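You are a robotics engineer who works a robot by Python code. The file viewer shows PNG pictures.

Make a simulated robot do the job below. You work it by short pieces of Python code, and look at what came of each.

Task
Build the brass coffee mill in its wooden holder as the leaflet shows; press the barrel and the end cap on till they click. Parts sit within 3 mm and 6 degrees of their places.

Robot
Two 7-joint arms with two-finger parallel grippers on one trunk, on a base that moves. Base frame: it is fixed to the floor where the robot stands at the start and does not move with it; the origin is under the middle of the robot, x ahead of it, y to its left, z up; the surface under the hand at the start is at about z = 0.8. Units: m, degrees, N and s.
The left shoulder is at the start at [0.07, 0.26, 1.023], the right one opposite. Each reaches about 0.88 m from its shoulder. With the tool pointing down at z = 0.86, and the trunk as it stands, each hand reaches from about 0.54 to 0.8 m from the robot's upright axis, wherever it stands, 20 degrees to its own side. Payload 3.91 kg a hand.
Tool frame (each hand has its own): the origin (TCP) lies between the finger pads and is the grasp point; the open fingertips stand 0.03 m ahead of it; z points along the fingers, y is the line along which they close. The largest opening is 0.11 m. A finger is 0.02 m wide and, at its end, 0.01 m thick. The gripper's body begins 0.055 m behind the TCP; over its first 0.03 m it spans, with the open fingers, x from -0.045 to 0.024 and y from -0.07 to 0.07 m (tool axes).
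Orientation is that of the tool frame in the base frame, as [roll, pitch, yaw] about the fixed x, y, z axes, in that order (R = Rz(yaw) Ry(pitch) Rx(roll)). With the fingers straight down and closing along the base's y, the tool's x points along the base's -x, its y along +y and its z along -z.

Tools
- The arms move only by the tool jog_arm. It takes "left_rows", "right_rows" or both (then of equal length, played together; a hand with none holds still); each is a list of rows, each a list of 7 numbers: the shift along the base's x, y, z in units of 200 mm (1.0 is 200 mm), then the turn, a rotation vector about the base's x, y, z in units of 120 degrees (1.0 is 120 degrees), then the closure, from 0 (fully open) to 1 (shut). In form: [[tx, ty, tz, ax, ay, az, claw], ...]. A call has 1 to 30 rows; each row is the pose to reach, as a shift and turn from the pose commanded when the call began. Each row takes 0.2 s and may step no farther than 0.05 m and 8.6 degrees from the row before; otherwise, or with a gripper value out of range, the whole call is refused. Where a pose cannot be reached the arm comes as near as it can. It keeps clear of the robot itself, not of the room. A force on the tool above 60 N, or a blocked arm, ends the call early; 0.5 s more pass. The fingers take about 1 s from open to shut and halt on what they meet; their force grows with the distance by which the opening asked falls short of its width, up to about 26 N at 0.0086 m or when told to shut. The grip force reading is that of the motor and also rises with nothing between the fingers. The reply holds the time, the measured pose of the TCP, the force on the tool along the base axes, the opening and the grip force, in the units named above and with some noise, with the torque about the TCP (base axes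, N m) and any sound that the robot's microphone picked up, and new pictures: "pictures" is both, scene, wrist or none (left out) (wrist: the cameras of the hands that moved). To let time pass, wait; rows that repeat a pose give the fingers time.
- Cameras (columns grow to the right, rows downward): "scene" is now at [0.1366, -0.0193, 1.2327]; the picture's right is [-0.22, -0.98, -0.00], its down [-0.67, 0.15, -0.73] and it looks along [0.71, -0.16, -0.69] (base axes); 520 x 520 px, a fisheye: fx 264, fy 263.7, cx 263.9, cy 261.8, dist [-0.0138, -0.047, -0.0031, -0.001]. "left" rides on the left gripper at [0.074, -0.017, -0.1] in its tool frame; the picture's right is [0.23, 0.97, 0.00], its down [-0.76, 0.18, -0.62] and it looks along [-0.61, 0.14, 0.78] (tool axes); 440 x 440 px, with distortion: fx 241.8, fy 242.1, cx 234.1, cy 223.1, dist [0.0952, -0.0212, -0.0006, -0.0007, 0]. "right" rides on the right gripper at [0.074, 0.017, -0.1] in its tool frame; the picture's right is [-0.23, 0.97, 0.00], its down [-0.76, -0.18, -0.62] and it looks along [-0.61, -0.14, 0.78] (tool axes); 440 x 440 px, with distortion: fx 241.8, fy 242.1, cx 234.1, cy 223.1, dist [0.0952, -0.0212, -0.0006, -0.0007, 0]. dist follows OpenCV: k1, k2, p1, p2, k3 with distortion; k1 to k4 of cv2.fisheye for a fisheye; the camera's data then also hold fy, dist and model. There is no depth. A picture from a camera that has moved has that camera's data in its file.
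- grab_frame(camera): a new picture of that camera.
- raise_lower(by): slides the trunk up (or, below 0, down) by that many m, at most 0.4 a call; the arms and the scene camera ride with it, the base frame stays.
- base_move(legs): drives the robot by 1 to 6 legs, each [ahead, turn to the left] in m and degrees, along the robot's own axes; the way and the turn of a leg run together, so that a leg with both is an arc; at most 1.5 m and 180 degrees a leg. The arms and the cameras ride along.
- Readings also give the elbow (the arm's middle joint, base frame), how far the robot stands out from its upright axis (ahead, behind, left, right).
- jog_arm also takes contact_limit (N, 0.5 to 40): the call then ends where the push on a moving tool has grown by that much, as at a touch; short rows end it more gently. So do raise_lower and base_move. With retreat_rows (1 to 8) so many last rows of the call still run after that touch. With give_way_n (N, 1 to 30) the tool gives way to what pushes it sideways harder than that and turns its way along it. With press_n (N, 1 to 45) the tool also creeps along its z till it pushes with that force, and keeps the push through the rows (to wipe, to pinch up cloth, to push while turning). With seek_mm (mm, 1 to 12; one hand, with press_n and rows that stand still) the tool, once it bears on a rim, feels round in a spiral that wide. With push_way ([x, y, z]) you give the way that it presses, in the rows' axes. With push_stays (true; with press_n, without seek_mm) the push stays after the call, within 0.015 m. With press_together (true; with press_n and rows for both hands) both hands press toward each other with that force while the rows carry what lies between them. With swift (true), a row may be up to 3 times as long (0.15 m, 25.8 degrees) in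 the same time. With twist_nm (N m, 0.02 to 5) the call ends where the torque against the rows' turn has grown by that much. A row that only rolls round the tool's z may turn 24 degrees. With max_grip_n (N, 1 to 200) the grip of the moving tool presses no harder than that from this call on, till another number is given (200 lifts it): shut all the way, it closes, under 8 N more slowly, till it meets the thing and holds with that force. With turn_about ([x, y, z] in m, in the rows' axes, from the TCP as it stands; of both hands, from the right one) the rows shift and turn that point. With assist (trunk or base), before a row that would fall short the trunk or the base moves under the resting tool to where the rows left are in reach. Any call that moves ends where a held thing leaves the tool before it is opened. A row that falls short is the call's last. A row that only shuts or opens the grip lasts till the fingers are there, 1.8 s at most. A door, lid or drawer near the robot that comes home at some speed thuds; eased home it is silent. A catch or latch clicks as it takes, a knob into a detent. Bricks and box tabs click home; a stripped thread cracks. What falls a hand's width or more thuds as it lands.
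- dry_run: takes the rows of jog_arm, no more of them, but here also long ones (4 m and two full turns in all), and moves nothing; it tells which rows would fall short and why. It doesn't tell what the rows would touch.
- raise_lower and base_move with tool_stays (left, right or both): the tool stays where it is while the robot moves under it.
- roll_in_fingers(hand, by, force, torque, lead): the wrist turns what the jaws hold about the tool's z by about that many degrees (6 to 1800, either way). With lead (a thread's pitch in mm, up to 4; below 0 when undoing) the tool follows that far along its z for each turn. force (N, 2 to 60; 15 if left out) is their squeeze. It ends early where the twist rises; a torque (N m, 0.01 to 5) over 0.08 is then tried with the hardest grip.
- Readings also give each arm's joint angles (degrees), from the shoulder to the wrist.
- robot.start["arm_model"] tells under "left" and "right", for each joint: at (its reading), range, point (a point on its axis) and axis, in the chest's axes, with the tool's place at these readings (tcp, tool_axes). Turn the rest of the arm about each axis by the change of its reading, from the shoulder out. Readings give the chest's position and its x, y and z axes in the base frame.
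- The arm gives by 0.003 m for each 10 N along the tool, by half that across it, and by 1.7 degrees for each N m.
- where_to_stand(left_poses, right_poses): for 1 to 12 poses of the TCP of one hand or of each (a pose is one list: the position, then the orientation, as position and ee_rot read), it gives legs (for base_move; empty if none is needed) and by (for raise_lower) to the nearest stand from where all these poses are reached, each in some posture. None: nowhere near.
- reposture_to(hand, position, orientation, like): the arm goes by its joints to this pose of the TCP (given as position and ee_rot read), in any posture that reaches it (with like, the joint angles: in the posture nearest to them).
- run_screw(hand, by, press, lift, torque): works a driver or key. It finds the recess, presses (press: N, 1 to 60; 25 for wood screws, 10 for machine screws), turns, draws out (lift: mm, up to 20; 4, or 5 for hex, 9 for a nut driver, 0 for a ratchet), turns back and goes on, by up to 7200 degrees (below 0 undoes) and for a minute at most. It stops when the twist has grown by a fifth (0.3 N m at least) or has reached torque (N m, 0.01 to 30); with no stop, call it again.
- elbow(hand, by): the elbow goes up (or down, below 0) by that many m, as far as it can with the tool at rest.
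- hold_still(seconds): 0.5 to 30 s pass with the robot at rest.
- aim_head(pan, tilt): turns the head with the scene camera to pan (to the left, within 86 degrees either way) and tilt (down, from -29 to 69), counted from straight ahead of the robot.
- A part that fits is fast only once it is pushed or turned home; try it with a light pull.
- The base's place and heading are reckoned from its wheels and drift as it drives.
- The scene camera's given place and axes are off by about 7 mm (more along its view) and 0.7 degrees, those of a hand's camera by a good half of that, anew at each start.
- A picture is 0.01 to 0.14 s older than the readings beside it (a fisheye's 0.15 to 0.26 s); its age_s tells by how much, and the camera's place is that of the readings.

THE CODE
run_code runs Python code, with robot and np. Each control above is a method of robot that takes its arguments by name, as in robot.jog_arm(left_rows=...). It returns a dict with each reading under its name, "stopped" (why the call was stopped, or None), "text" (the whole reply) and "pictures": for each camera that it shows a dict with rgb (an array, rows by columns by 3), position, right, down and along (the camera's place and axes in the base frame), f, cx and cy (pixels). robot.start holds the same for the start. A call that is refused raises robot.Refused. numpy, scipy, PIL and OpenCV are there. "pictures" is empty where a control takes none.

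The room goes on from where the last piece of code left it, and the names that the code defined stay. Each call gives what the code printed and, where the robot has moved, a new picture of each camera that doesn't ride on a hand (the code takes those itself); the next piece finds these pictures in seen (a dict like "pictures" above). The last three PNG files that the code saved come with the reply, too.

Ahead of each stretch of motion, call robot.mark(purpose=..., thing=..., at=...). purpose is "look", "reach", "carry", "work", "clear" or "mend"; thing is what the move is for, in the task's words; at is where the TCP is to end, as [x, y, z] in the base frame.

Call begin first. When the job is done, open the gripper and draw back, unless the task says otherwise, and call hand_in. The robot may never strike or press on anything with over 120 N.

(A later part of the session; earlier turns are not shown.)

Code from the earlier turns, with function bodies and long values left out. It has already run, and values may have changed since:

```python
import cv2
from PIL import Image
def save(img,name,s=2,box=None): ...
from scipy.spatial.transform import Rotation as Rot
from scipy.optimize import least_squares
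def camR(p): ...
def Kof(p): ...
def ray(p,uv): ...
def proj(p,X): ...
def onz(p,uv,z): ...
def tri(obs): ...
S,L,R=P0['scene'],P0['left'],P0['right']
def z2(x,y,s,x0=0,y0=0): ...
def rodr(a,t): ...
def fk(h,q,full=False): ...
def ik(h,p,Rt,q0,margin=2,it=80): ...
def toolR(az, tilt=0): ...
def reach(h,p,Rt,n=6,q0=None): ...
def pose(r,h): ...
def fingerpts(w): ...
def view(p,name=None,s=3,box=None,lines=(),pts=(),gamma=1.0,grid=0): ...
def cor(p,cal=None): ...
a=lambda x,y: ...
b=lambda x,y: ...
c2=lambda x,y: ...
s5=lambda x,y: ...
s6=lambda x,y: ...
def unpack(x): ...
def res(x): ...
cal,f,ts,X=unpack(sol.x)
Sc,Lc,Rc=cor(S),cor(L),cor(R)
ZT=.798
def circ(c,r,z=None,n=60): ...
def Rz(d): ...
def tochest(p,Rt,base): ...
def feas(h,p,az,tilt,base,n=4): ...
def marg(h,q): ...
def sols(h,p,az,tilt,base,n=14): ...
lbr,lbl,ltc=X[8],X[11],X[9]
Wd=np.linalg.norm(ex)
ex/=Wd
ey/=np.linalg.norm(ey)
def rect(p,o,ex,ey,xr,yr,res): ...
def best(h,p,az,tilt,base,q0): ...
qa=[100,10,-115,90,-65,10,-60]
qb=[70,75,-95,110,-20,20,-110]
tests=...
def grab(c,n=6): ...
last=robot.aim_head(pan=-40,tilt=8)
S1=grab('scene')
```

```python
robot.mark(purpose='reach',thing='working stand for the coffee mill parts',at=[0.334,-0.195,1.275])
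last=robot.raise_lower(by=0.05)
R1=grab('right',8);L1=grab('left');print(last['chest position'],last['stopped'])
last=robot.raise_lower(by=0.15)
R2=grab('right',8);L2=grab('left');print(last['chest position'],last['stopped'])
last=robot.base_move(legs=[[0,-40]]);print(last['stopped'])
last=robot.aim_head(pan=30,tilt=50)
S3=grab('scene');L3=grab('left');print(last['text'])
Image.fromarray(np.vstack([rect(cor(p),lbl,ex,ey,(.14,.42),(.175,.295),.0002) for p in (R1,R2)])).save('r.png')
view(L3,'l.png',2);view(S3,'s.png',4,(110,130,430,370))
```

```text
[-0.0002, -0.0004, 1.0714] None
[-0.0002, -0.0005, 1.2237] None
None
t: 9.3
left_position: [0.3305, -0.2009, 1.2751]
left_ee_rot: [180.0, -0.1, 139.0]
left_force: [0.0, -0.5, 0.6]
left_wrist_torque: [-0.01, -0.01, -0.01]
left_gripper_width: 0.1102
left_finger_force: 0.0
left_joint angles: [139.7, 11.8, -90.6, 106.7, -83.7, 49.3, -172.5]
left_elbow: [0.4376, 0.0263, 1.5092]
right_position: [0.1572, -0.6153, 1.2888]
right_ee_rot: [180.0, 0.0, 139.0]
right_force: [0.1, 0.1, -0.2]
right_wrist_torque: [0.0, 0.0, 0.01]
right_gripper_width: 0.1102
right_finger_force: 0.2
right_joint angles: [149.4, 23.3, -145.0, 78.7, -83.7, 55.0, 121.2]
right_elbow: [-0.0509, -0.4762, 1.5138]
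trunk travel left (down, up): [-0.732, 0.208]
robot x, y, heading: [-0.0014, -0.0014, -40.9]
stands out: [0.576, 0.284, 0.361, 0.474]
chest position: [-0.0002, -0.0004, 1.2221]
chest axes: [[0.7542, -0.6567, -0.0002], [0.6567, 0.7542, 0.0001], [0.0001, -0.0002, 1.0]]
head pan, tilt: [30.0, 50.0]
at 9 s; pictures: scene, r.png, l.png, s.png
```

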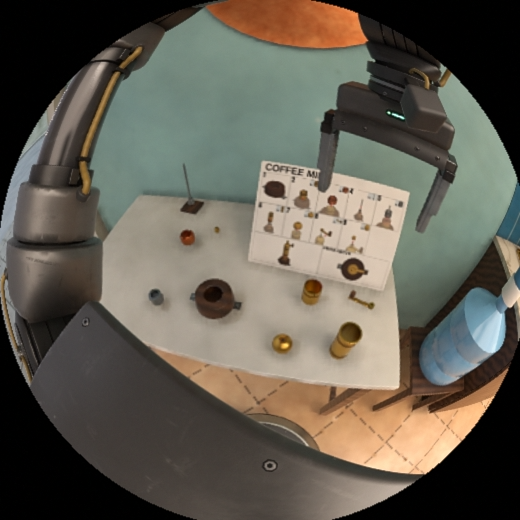

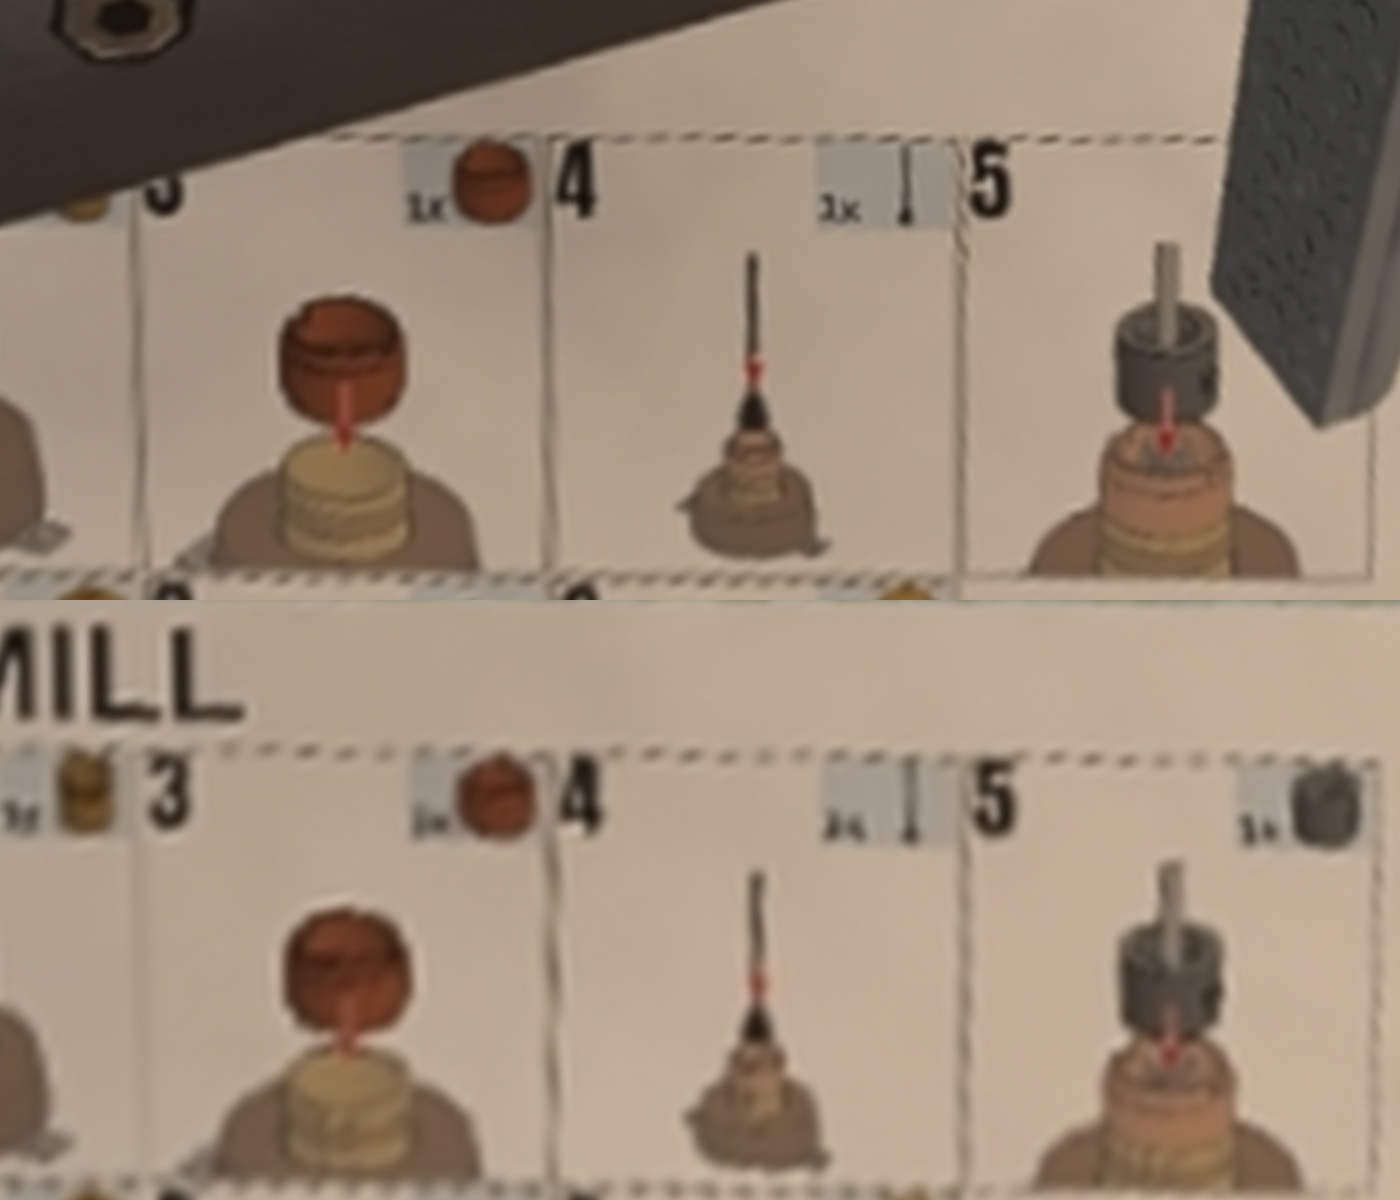

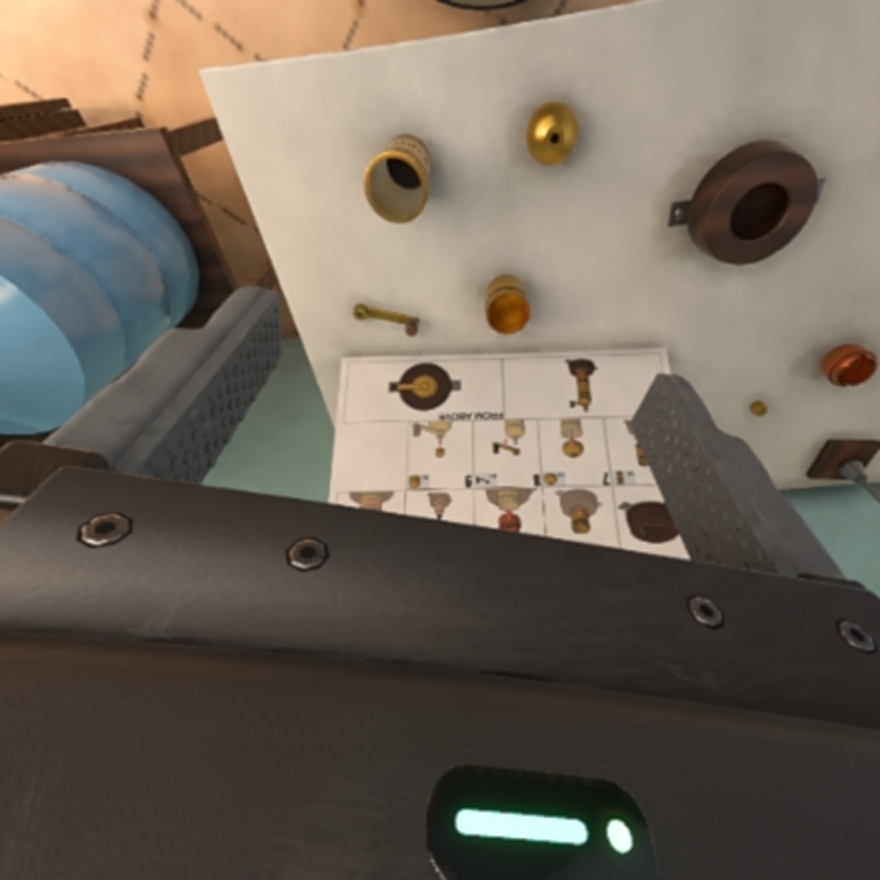

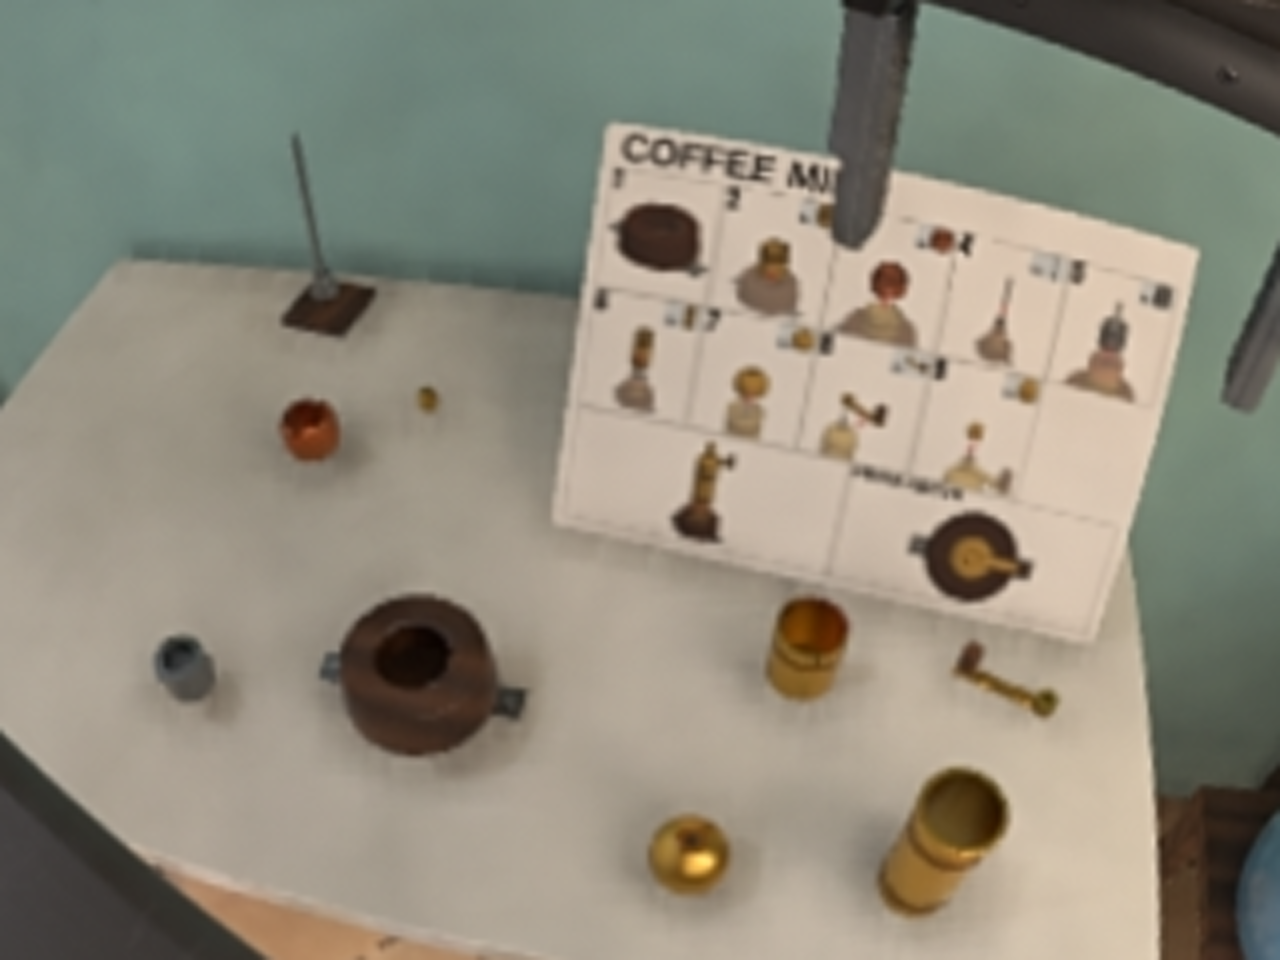

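```python
for p in (L,L1,L2,L3,R,R1,R2):
    t,Rt=p['tool'][p['cam']];print(p['position'],t,Rt.T@(p['position']-t),Rot.from_matrix(Rt.T@camR(p)).as_rotvec(degrees=True))
s4=lambda x,y:z2(x,y,4,110,130)
S3c,L3c,S1c=cor(S3),cor(L3),cor(S1)
for n,us,ul in [('hole',(411,657),(758,211)),('cup',(812,625),(508,312)),('dome',(693,840),(555,138)),('barrel',(963,808),(397,186)),('hub',(1044,702),(361,311)),('cap',(428,398),(758,408)),('lbl',(553,523),(666,348)),('lbr',(1092,642),(341,356))]:
    print(n,tri([(S3c,s4(*us)),(L3c,c2(*ul))]))
print('shaft top',tri([(S3c,s4(295,134)),(S1c,c2(102,665))]),onz(S3c,s4(327,292),.82),[onz(S3c,s4(295,134),z) for z in (.97,.98,.99)])
def mkrows(p0,R0,wps,claw,step=.04,astep=7.5,ease=True,nmin=1,smooth=0):
    # wps: list of (p,R); returns rows along the polyline, optionally with rounded corners
    Ps=[np.array(p0,float)]+[np.array(w[0],float) for w in wps];Rs=[R0]+[w[1] for w in wps]
    rv=[np.zeros(3)]
    D=[];
    for i in range(len(wps)):
        w=Rot.from_matrix(Rs[i+1]@Rs[i].T).as_rotvec()
        n=max(2,int(40*max(np.linalg.norm(Ps[i+1]-Ps[i])/step,np.degrees(np.linalg.norm(w))/astep)))
        for s in np.arange(0 if i==0 else 1,n+1)/n:
            v=Rot.from_matrix(Rot.from_rotvec(w*s).as_matrix()@Rs[i]@R0.T).as_rotvec(degrees=True)
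            D.append(np.r_[Ps[i]+(Ps[i+1]-Ps[i])*s-Ps[0],v])
    D=np.array(D)
    if smooth and len(wps)>1:
        k=min(int(40*smooth),len(D)-1);E=np.r_[2*D[0]-D[k:0:-1],D,2*D[-1]-D[-2:-k-2:-1]]
        D=np.array([E[i:i+2*k+1].mean(0) for i in range(len(D))])
    d=np.diff(D,axis=0);c=np.r_[0,np.cumsum(np.maximum(np.linalg.norm(d[:,:3],axis=1)/step,np.linalg.norm(d[:,3:],axis=1)/astep)+1e-9)]
    n=max(nmin,int(np.ceil(c[-1]+(1 if ease and c[-1]>1 else 0))))
    wt=np.ones(n)
    if ease and n>2: wt[0]=wt[-1]=.5
    u=np.cumsum(wt)/wt.sum()*c[-1]
    rows=np.array([np.interp(u,c,D[:,j]) for j in range(6)]).T
    return [[*map(float,r[:3]/.2),*map(float,r[3:]/120),float(claw)] for r in rows]
p0,R0=pose(last,'left')
rows=mkrows(p0,R0,[((.47,-.225,.97),toolR(50))],.25)
print(len(rows));print(robot.dry_run(left_rows=rows))
```

```text
[0.3086 0.0469 1.1769] [0.3812 0.0652 1.0753] [ 0.0728 -0.0183 -0.1015] [-32.6191 -25.9506  73.757 ]
[0.3086 0.0481 1.2249] [0.3813 0.0645 1.1253] [ 0.073  -0.0162 -0.0994] [-32.6573 -25.894   73.6748]
[0.3084 0.0479 1.3768] [0.3813 0.0639 1.2759] [ 0.0733 -0.016  -0.1006] [-32.6247 -25.8753  73.7729]
[ 0.2635 -0.1667  1.3767] [ 0.3305 -0.2009  1.2751] [ 0.0732 -0.0181 -0.1015] [-32.4786 -25.8933  73.687 ]
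[ 0.4488 -0.3439  1.1913] [ 0.5235 -0.3619  1.09  ] [ 0.0747  0.018  -0.1013] [-27.474  -34.4744  98.6781]
[ 0.4498 -0.3442  1.2391] [ 0.5224 -0.3617  1.1389] [ 0.0728  0.0177 -0.1   ] [-27.3096 -34.6275  98.6346]
[ 0.4495 -0.344   1.3896] [ 0.5239 -0.3607  1.2897] [ 0.0746  0.0167 -0.0998] [-27.4672 -34.5746  98.7827]
hole (array([0.5147, 0.0247, 0.8395]), [array([-0.1, -0.1]), array([-0.1, -0.1])])
cup (array([ 0.4781, -0.2321,  0.8654]), [array([-0., -0.]), array([-0.1, -0. ])])
dome (array([ 0.359 , -0.1289,  0.8407]), [array([-0.5, -0.3]), array([-0.7, -0.3])])
barrel (array([ 0.3138, -0.2614,  0.9207]), [array([-0.3, -0.1]), array([-0.5, -0.1])])
hub (array([ 0.415, -0.395,  0.815]), [array([-0.2, -0.1]), array([-0.3, -0. ])])
cap (array([0.7882, 0.0009, 0.8129]), [array([-0.1, -0.1]), array([-0.1, -0.1])])
lbl (array([ 0.6403, -0.0844,  0.8079]), [array([-0.4, -0.5]), array([-0.7, -0.4])])
lbr (array([ 0.4497, -0.4496,  0.8222]), [array([-0.1, -0. ]), array([-0.1, -0. ])])
shaft top (array([0.9244, 0.0915, 1.005 ]), [array([-1.4,  0.9]), array([ 1.2, -0.8])]) [0.9485 0.0906 0.82  ] [array([0.9971, 0.098 , 0.97  ]), array([0.9777, 0.0949, 0.98  ]), array([0.9583, 0.0917, 0.99  ])]
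14
{'stopped': None, 'text': 'every row is in reach', 'every row is in reach': '', 'pictures': {}}
at 9 s; pictures: scene
```

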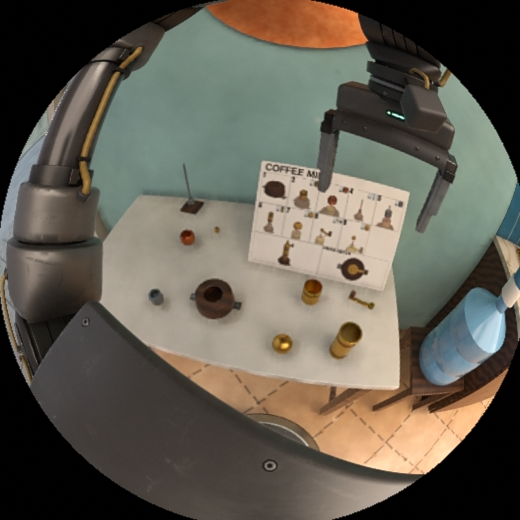

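```python
H='left'
CMD=[np.array([0.3308,-0.2003,1.2756]),toolR(-41.03)]
CLAW=0.
LOG=[]
CAM_T=np.array([.0735,-.017,-.1004])
CAM_R=Rot.from_rotvec([-32.6,-25.9,73.72],degrees=True).as_matrix()
def brief(r):
    skip=('right_','trunk','robot x','stands','chest','head','left_elbow')
    print(' | '.join(l.replace('left_','') for l in r['text'].split('\n') if not l.startswith(skip)))
def jog(rows,**kw):
    global last,CMD,CLAW
    r=robot.jog_arm(left_rows=rows,**kw);last=r
    e=np.array(rows[-1]);CLAW=e[6]
    c=[CMD[0]+e[:3]*.2,Rot.from_rotvec(e[3:6]*120,degrees=True).as_matrix()@CMD[1]]
    p,Rt=pose(r,H)
    if r['stopped'] or 'press_n' in kw or 'give_way_n' in kw or np.linalg.norm(p-c[0])>.006: c=[p,Rt];print('(cmd reset)',r['stopped'])
    CMD=c;LOG.append((r,c));brief(r);print('  meas-cmd mm',np.round((p-c[0])*1e3,1),'deg',np.round(Rot.from_matrix(Rt@c[1].T).as_rotvec(degrees=True),2))
    return r
def cl(w): return float(np.clip(1-w/.11,0,1))
def go(wps,w=None,step=.04,astep=7.5,smooth=1,check=True,nmin=1,**kw):
    rows=mkrows(CMD[0],CMD[1],wps,CLAW if w is None else cl(w),step,astep,smooth=smooth,nmin=nmin)
    if check:
        d=robot.dry_run(left_rows=rows)
        if 'every row is in reach' not in d['text']: print('NOT MOVED',len(rows),d['text']);raise RuntimeError('reach')
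    return jog(rows,**kw)
def snap(n=6):
    p=grab('left',n);t,Rt=pose(last,H)
    Rm=Rot.from_matrix(np.array([Rt,camR(p)@CAM_R.T])).mean().as_matrix()
    t2=p['position']-Rm@CAM_T
    p['raw']=(t,t2,CMD[0].copy());p['q']=last['left_joint angles']
    tm=(t+t2)/2;p['T']=(tm,Rm);p['position']=tm+Rm@CAM_T;p['right'],p['down'],p['along']=(Rm@CAM_R).T
    print('  snap tcp',t,t2,'cmd',CMD[0]);return p
robot.mark(purpose='reach',thing='brass cup',at=[.485,-.236,.86])
go([((.485,-.236,.94),toolR(30))],w=.08)
L4=snap();S4=grab('scene')
view(cor(L4),'l.png',2,None,[circ((.485,-.236),.025,.853),circ((.485,-.236),.025,ZT)])
```

```text
t: 12.0 | position: [0.4849, -0.2368, 0.939] | ee_rot: [179.6, -0.2, -149.8] | force: [-0.5, -0.4, -0.3] | wrist_torque: [0.0, 0.02, -0.01] | gripper_width: 0.0798 | finger_force: 0.1 | joint angles: [103.8, 16.4, -116.8, 99.2, -65.6, 9.9, -117.1] | left joints allow a turn about the tool's z of: [60.0, -290.0]
  meas-cmd mm [-0.1 -0.8 -1. ] deg [0.25 0.37 0.2 ]
  snap tcp [ 0.4849 -0.2368  0.939 ] [ 0.4856 -0.2372  0.9399] cmd [ 0.485 -0.236  0.94 ]
at 12 s; pictures: scene, l.png
```

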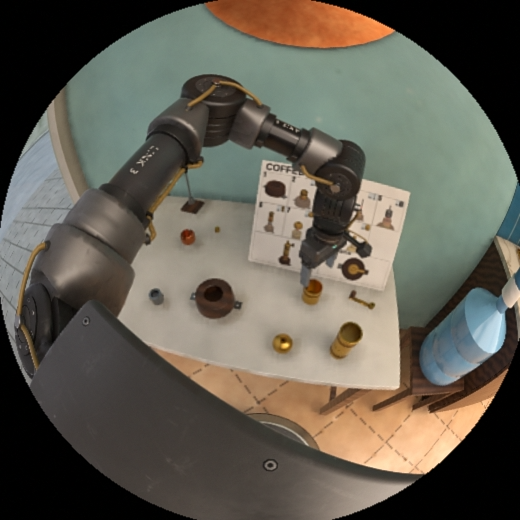

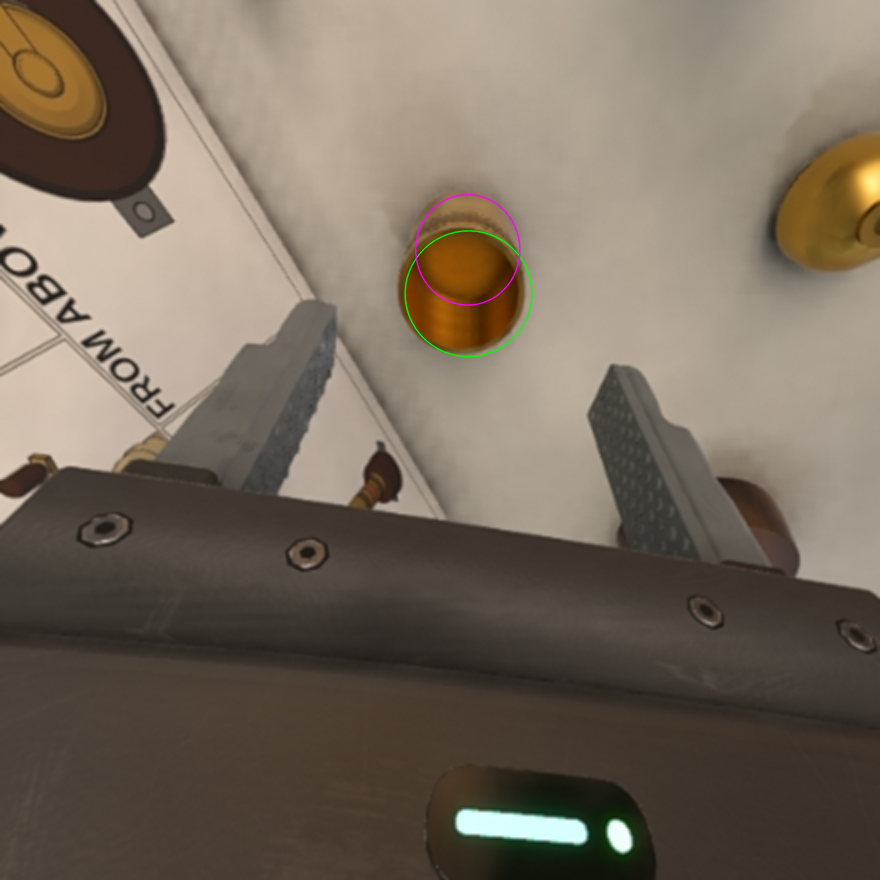

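```python
from scipy.ndimage import map_coordinates,gaussian_filter1d
def edges(p,c,r,z,arcs=((0,360),),k=3,n=4,thr=3):
    pc=cor(p);ts=np.radians(np.concatenate([np.arange(a,b,n) for a,b in arcs]))
    f=lambda t,rr:np.c_[c[0]+rr*np.cos(t),c[1]+rr*np.sin(t),np.full(len(t),z)]
    u=proj(pc,f(ts,r));tg=proj(pc,f(ts+.01,r))-u;nn=np.c_[tg[:,1],-tg[:,0]];nn/=np.linalg.norm(nn,axis=1)[:,None]
    s=np.arange(-k-1,k+1.01,.1);img=p.get('f32',p['rgb'].astype(np.float32));out=[]
    pts=u[:,None,:]+s[None,:,None]*nn[:,None,:]
    v=np.stack([map_coordinates(img[...,ch],[pts[...,1],pts[...,0]],order=3,mode='nearest') for ch in range(3)],-1)
    g=np.linalg.norm(gaussian_filter1d(v,3,axis=1,order=1),axis=2)*10
    for i in range(len(ts)):
        j=10+np.argmax(g[i,10:-10])
        if 10<j<len(s)-11 and g[i,j]>thr and 2<u[i].min() and u[i].max()<img.shape[0]-3: out.append(pts[i,j])
    return np.array(out)
def backz(pc,uv,z):
    d=ray(pc,uv).reshape(-1,3);return pc['position']+d*((z-pc['position'][2])/d[:,2])[:,None]
def fitc(p,c,r,z,arcs=((0,360),),ks=(3,1.5),fixr=False,thr=3,quiet=False):
    c=np.array(c[:2],float)
    for k in ks:
        e=edges(p,c,r,z,arcs,k,thr=thr);Xe=backz(cor(p),e,z)[:,:2]
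        s=least_squares(lambda x:np.linalg.norm(Xe-x[:2],axis=1)-(r if fixr else x[2]),np.r_[c,r],loss='cauchy',f_scale=.0003,x_scale=.001)
        c=s.x[:2];r=r if fixr else s.x[2]
    if not quiet: print('  circle',c,'r %.4f z %.4f n %d mad %.2fmm'%(r,z,len(e),np.median(np.abs(s.fun))*1e3))
    return dict(c=c,r=r,z=z,e=e,p=p,inl=np.abs(s.fun)<max(.0004,3*np.median(np.abs(s.fun))))
def around(p,X,h=60):
    u=proj(cor(p),X)[0];n=p['rgb'].shape[0];x=int(np.clip(u[0]-h,0,n-2*h));y=int(np.clip(u[1]-h,0,n-2*h));return (x,y,x+2*h,y+2*h)
def showfit(fs,name,h=55,s=8,extra=(),gamma=1):
    p=fs[0]['p'];return view(cor(p),name,s,around(p,[*fs[0]['c'],fs[0]['z']],h),[circ(f['c'],f['r'],f['z']) for f in fs]+list(extra),np.concatenate([f['e'] for f in fs]),gamma=gamma)
f1=fitc(L4,(.485,-.238),.0255,.853,((-50,110),),ks=(2,1.2));f2=fitc(L4,(.485,-.238),.023,.853,ks=(2,1.2));f3=fitc(L4,(.485,-.238),.025,ZT,((130,290),),ks=(2,1.2))
showfit([f1,f2,f3],'l.png')
g1=fitc(L3,onz(L3c,c2(508,312),.853),.023,.853,ks=(1.5,1));showfit([g1],'l2.png',25,16)
```

```text
circle [ 0.486  -0.2389] r 0.0250 z 0.8530 n 40 mad 0.02mm
  circle [ 0.4858 -0.2376] r 0.0239 z 0.8530 n 63 mad 0.17mm
  circle [ 0.4859 -0.2388] r 0.0251 z 0.7980 n 33 mad 0.09mm
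  circle [ 0.4851 -0.2347] r 0.0242 z 0.8530 n 87 mad 0.22mm
at 12 s; pictures: l.png, l2.png
```

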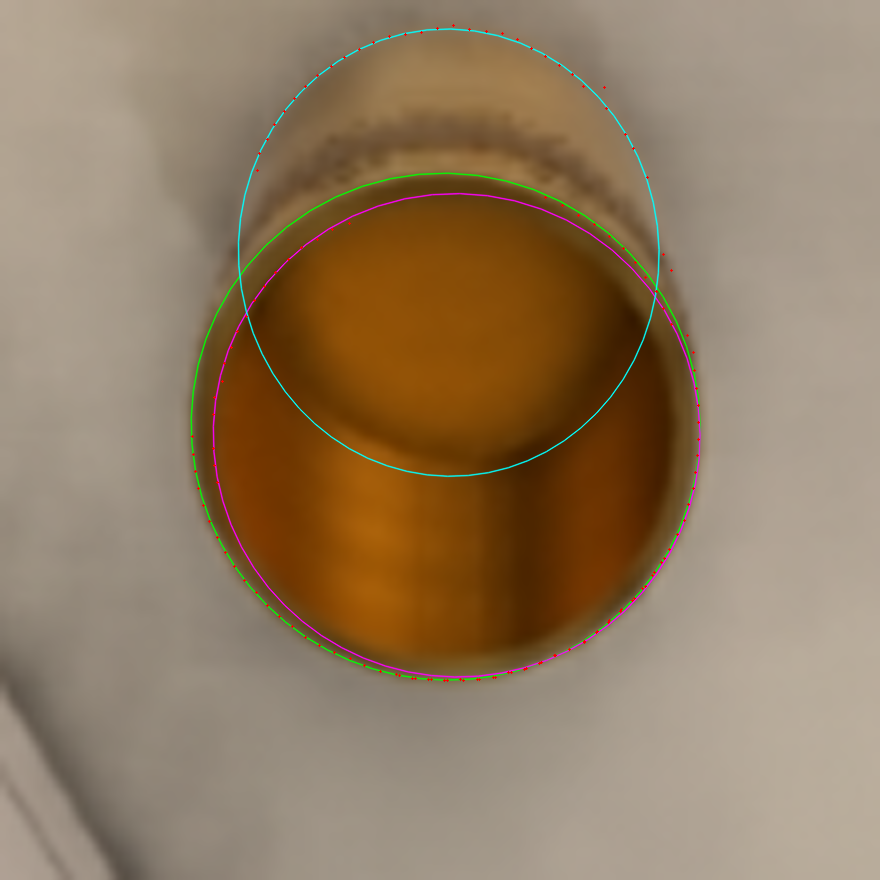

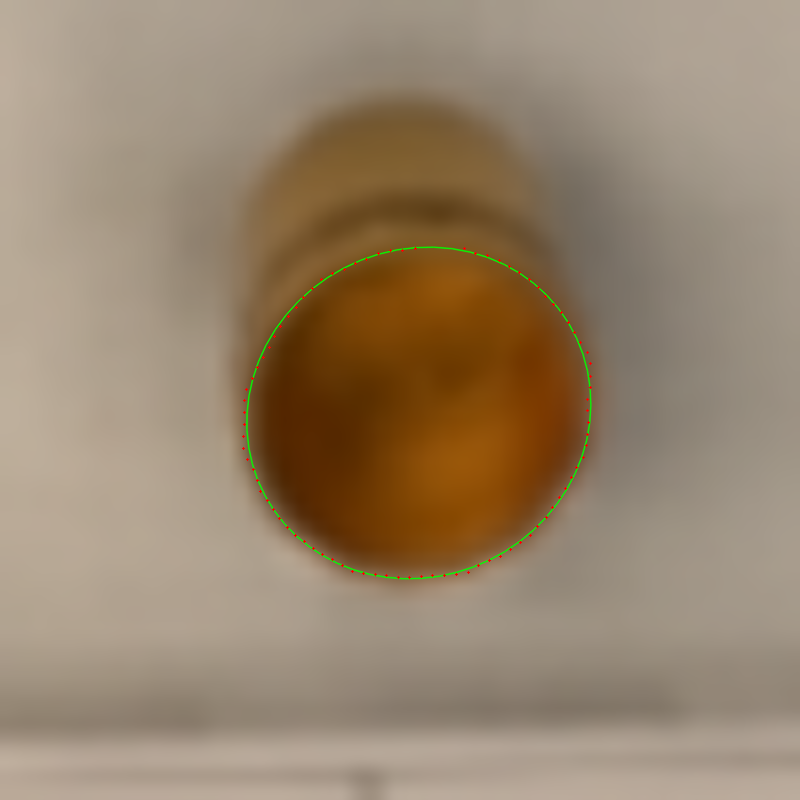

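```python
go([((.486,-.238,.90),toolR(48)),((.486,-.238,.8655),toolR(55))],step=.025)
L5=snap()
f1b=fitc(L5,(.486,-.2385),.025,.853,((-20,130),),ks=(2.5,1.2));f3b=fitc(L5,(.486,-.2385),.025,ZT,((170,300),),ks=(2.5,1.2))
t,Rt=L5['T']
showfit([f1b,f3b],'l.png',110,4,[f@Rt.T+t for f in fingerpts(.083)])
```

```text
t: 13.5 | position: [0.4857, -0.2394, 0.8656] | ee_rot: [179.9, 0.0, -125.2] | force: [0.7, -0.6, 0.0] | wrist_torque: [-0.03, 0.01, 0.01] | gripper_width: 0.0798 | finger_force: 0.1 | joint angles: [93.8, 15.5, -116.8, 93.6, -64.0, 2.2, -96.5] | left joints allow a turn about the tool's z of: [80.0, -270.0]
  meas-cmd mm [-0.3 -1.4  0.1] deg [ 0.06  0.08 -0.2 ]
  snap tcp [ 0.4857 -0.2394  0.8656] [ 0.4857 -0.2403  0.866 ] cmd [ 0.486  -0.238   0.8655]
  circle [ 0.4852 -0.2395] r 0.0249 z 0.8530 n 33 mad 0.15mm
  circle [ 0.4871 -0.2389] r 0.0257 z 0.7980 n 33 mad 0.07mm
at 14 s; pictures: scene, l.png
```

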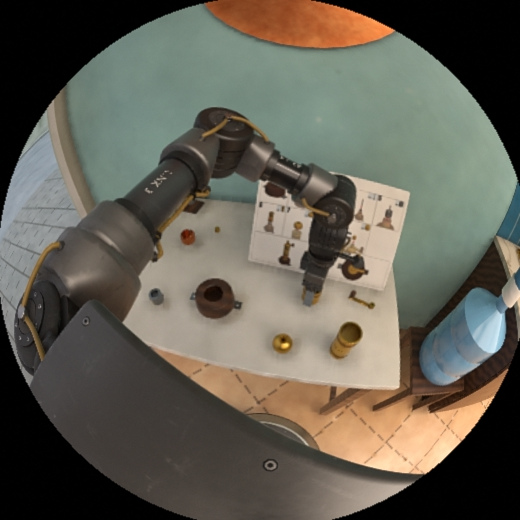

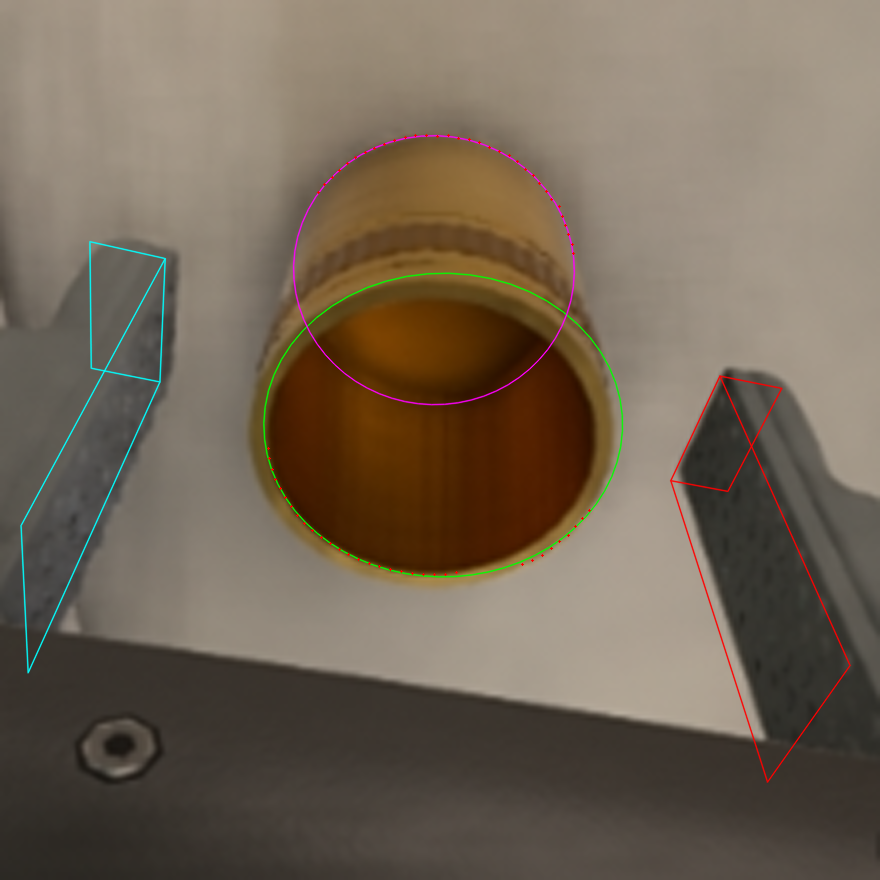

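```python
def grip(w=0.,n=1,**kw): return jog([[0,0,0,0,0,0,cl(w)]]*n,**kw)
grip(0)
L6=snap()
robot.mark(purpose='carry',thing='brass cup into the wooden holder',at=[.519,.023,.877])
go([((.486,-.238,.935),toolR(58)),((.519,.023,.94),toolR(100))],step=.035)
L7=snap()
view(cor(L6),'l0.png',4,(120,110,340,330))
view(cor(L7),'l.png',4,(120,60,340,330),[circ((.519,.023),.026,.84),circ((.519,.023),.05,.84),circ((.519,.023),.054,ZT)],gamma=.6)
```

```text
t: 14.8 | position: [0.4862, -0.2389, 0.8659] | ee_rot: [179.9, 0.0, -125.0] | force: [0.0, 0.7, -0.1] | mean force: [-0.03, 0.11, 0.37] | wrist_torque: [0.0, 0.0, 0.01] | gripper_width: 0.0494 | finger_force: 26.1 | joint angles: [93.8, 15.6, -116.8, 93.7, -64.1, 2.2, -96.2] | left joints allow a turn about the tool's z of: [80.0, -270.0]
  meas-cmd mm [ 0.2 -0.9  0.4] deg [ 0.06  0.08 -0.  ]
  snap tcp [ 0.4862 -0.2389  0.8659] [ 0.4862 -0.239   0.8652] cmd [ 0.486  -0.238   0.8655]
t: 17.5 | position: [0.5195, 0.0222, 0.9387] | ee_rot: [-179.8, 0.0, -80.2] | force: [0.1, -0.4, -1.4] | wrist_torque: [0.02, -0.02, 0.01] | gripper_width: 0.0494 | finger_force: 25.7 | joint angles: [106.5, 57.7, -117.7, 133.9, -74.3, -3.2, -55.5] | left joints allow a turn about the tool's z of: [110.0, -220.0]
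  meas-cmd mm [ 0.5 -0.8 -1.3] deg [ 0.03 -0.2  -0.2 ]
  snap tcp [0.5195 0.0222 0.9387] [0.5202 0.0212 0.9406] cmd [0.519 0.023 0.94 ]
at 18 s; pictures: scene, l0.png, l.png
```

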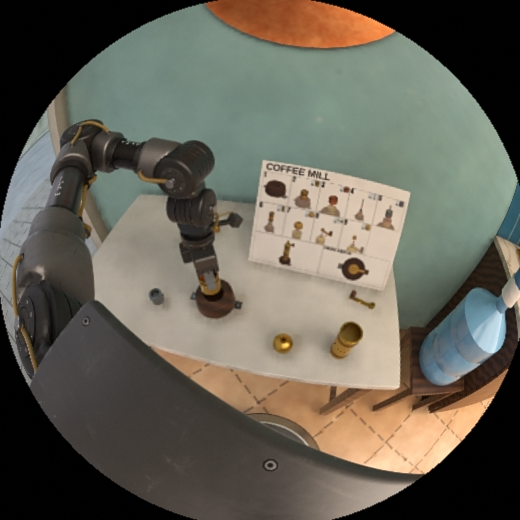

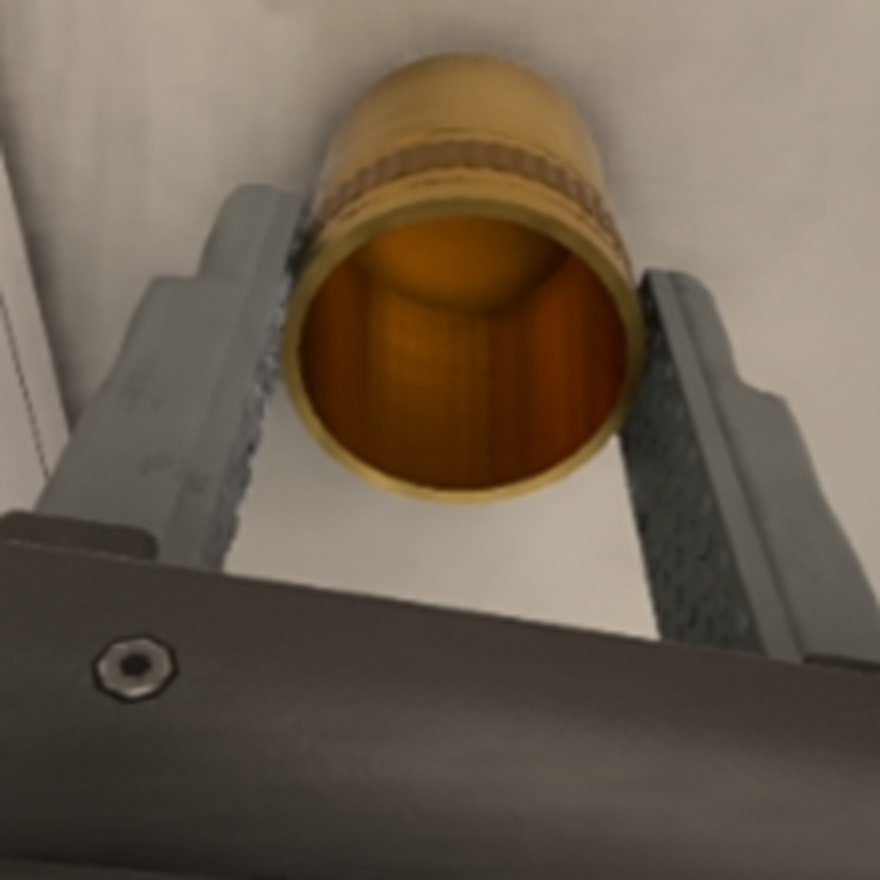

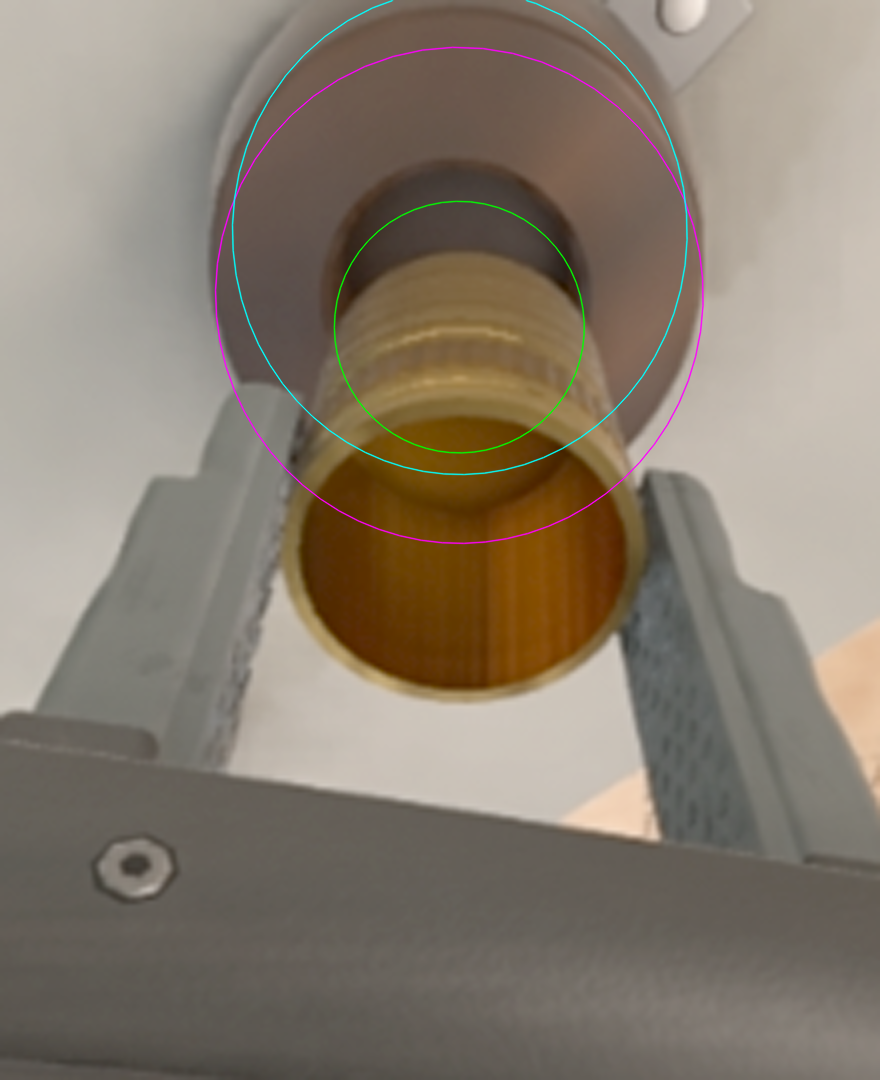

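```python
S7=grab('scene')
Image.fromarray(np.hstack([view(cor(p),None,2,gamma=.8) for p in (L5,L7)])).save('l.png')
Image.fromarray(np.hstack([view(cor(p),None,2,gamma=.8) for p in (L1,L2)])).save('l2.png')
t,Rt=L7['T']
view(cor(S7),'s.png',8,(160,220,280,340),[f@Rt.T+t for f in fingerpts(.05)]+[circ((.519,.023),.054,ZT),circ(t,.025,t[2]-.0675)])
h1=fitc(L7,(.521,.016),.027,.84,((200,360),),ks=(3,1.5));h2=fitc(L7,(.521,.016),.05,.84,((140,200),(-10,50)),ks=(3,1.5))
k1=fitc(L7,t,.0225,t[2]-.0125,ks=(3,1.5,1));k2=fitc(L7,t,.025,t[2]-.0675,((220,350),),ks=(3,1.5))
```

```text
circle [0.5218 0.0183] r 0.0277 z 0.8400 n 39 mad 0.05mm
  circle [0.522  0.0173] r 0.0496 z 0.8400 n 25 mad 0.08mm
  circle [0.5186 0.022 ] r 0.0228 z 0.9272 n 90 mad 0.05mm
  circle [0.5188 0.0217] r 0.0253 z 0.8722 n 33 mad 0.04mm
at 18 s; pictures: l.png, l2.png, s.png
```

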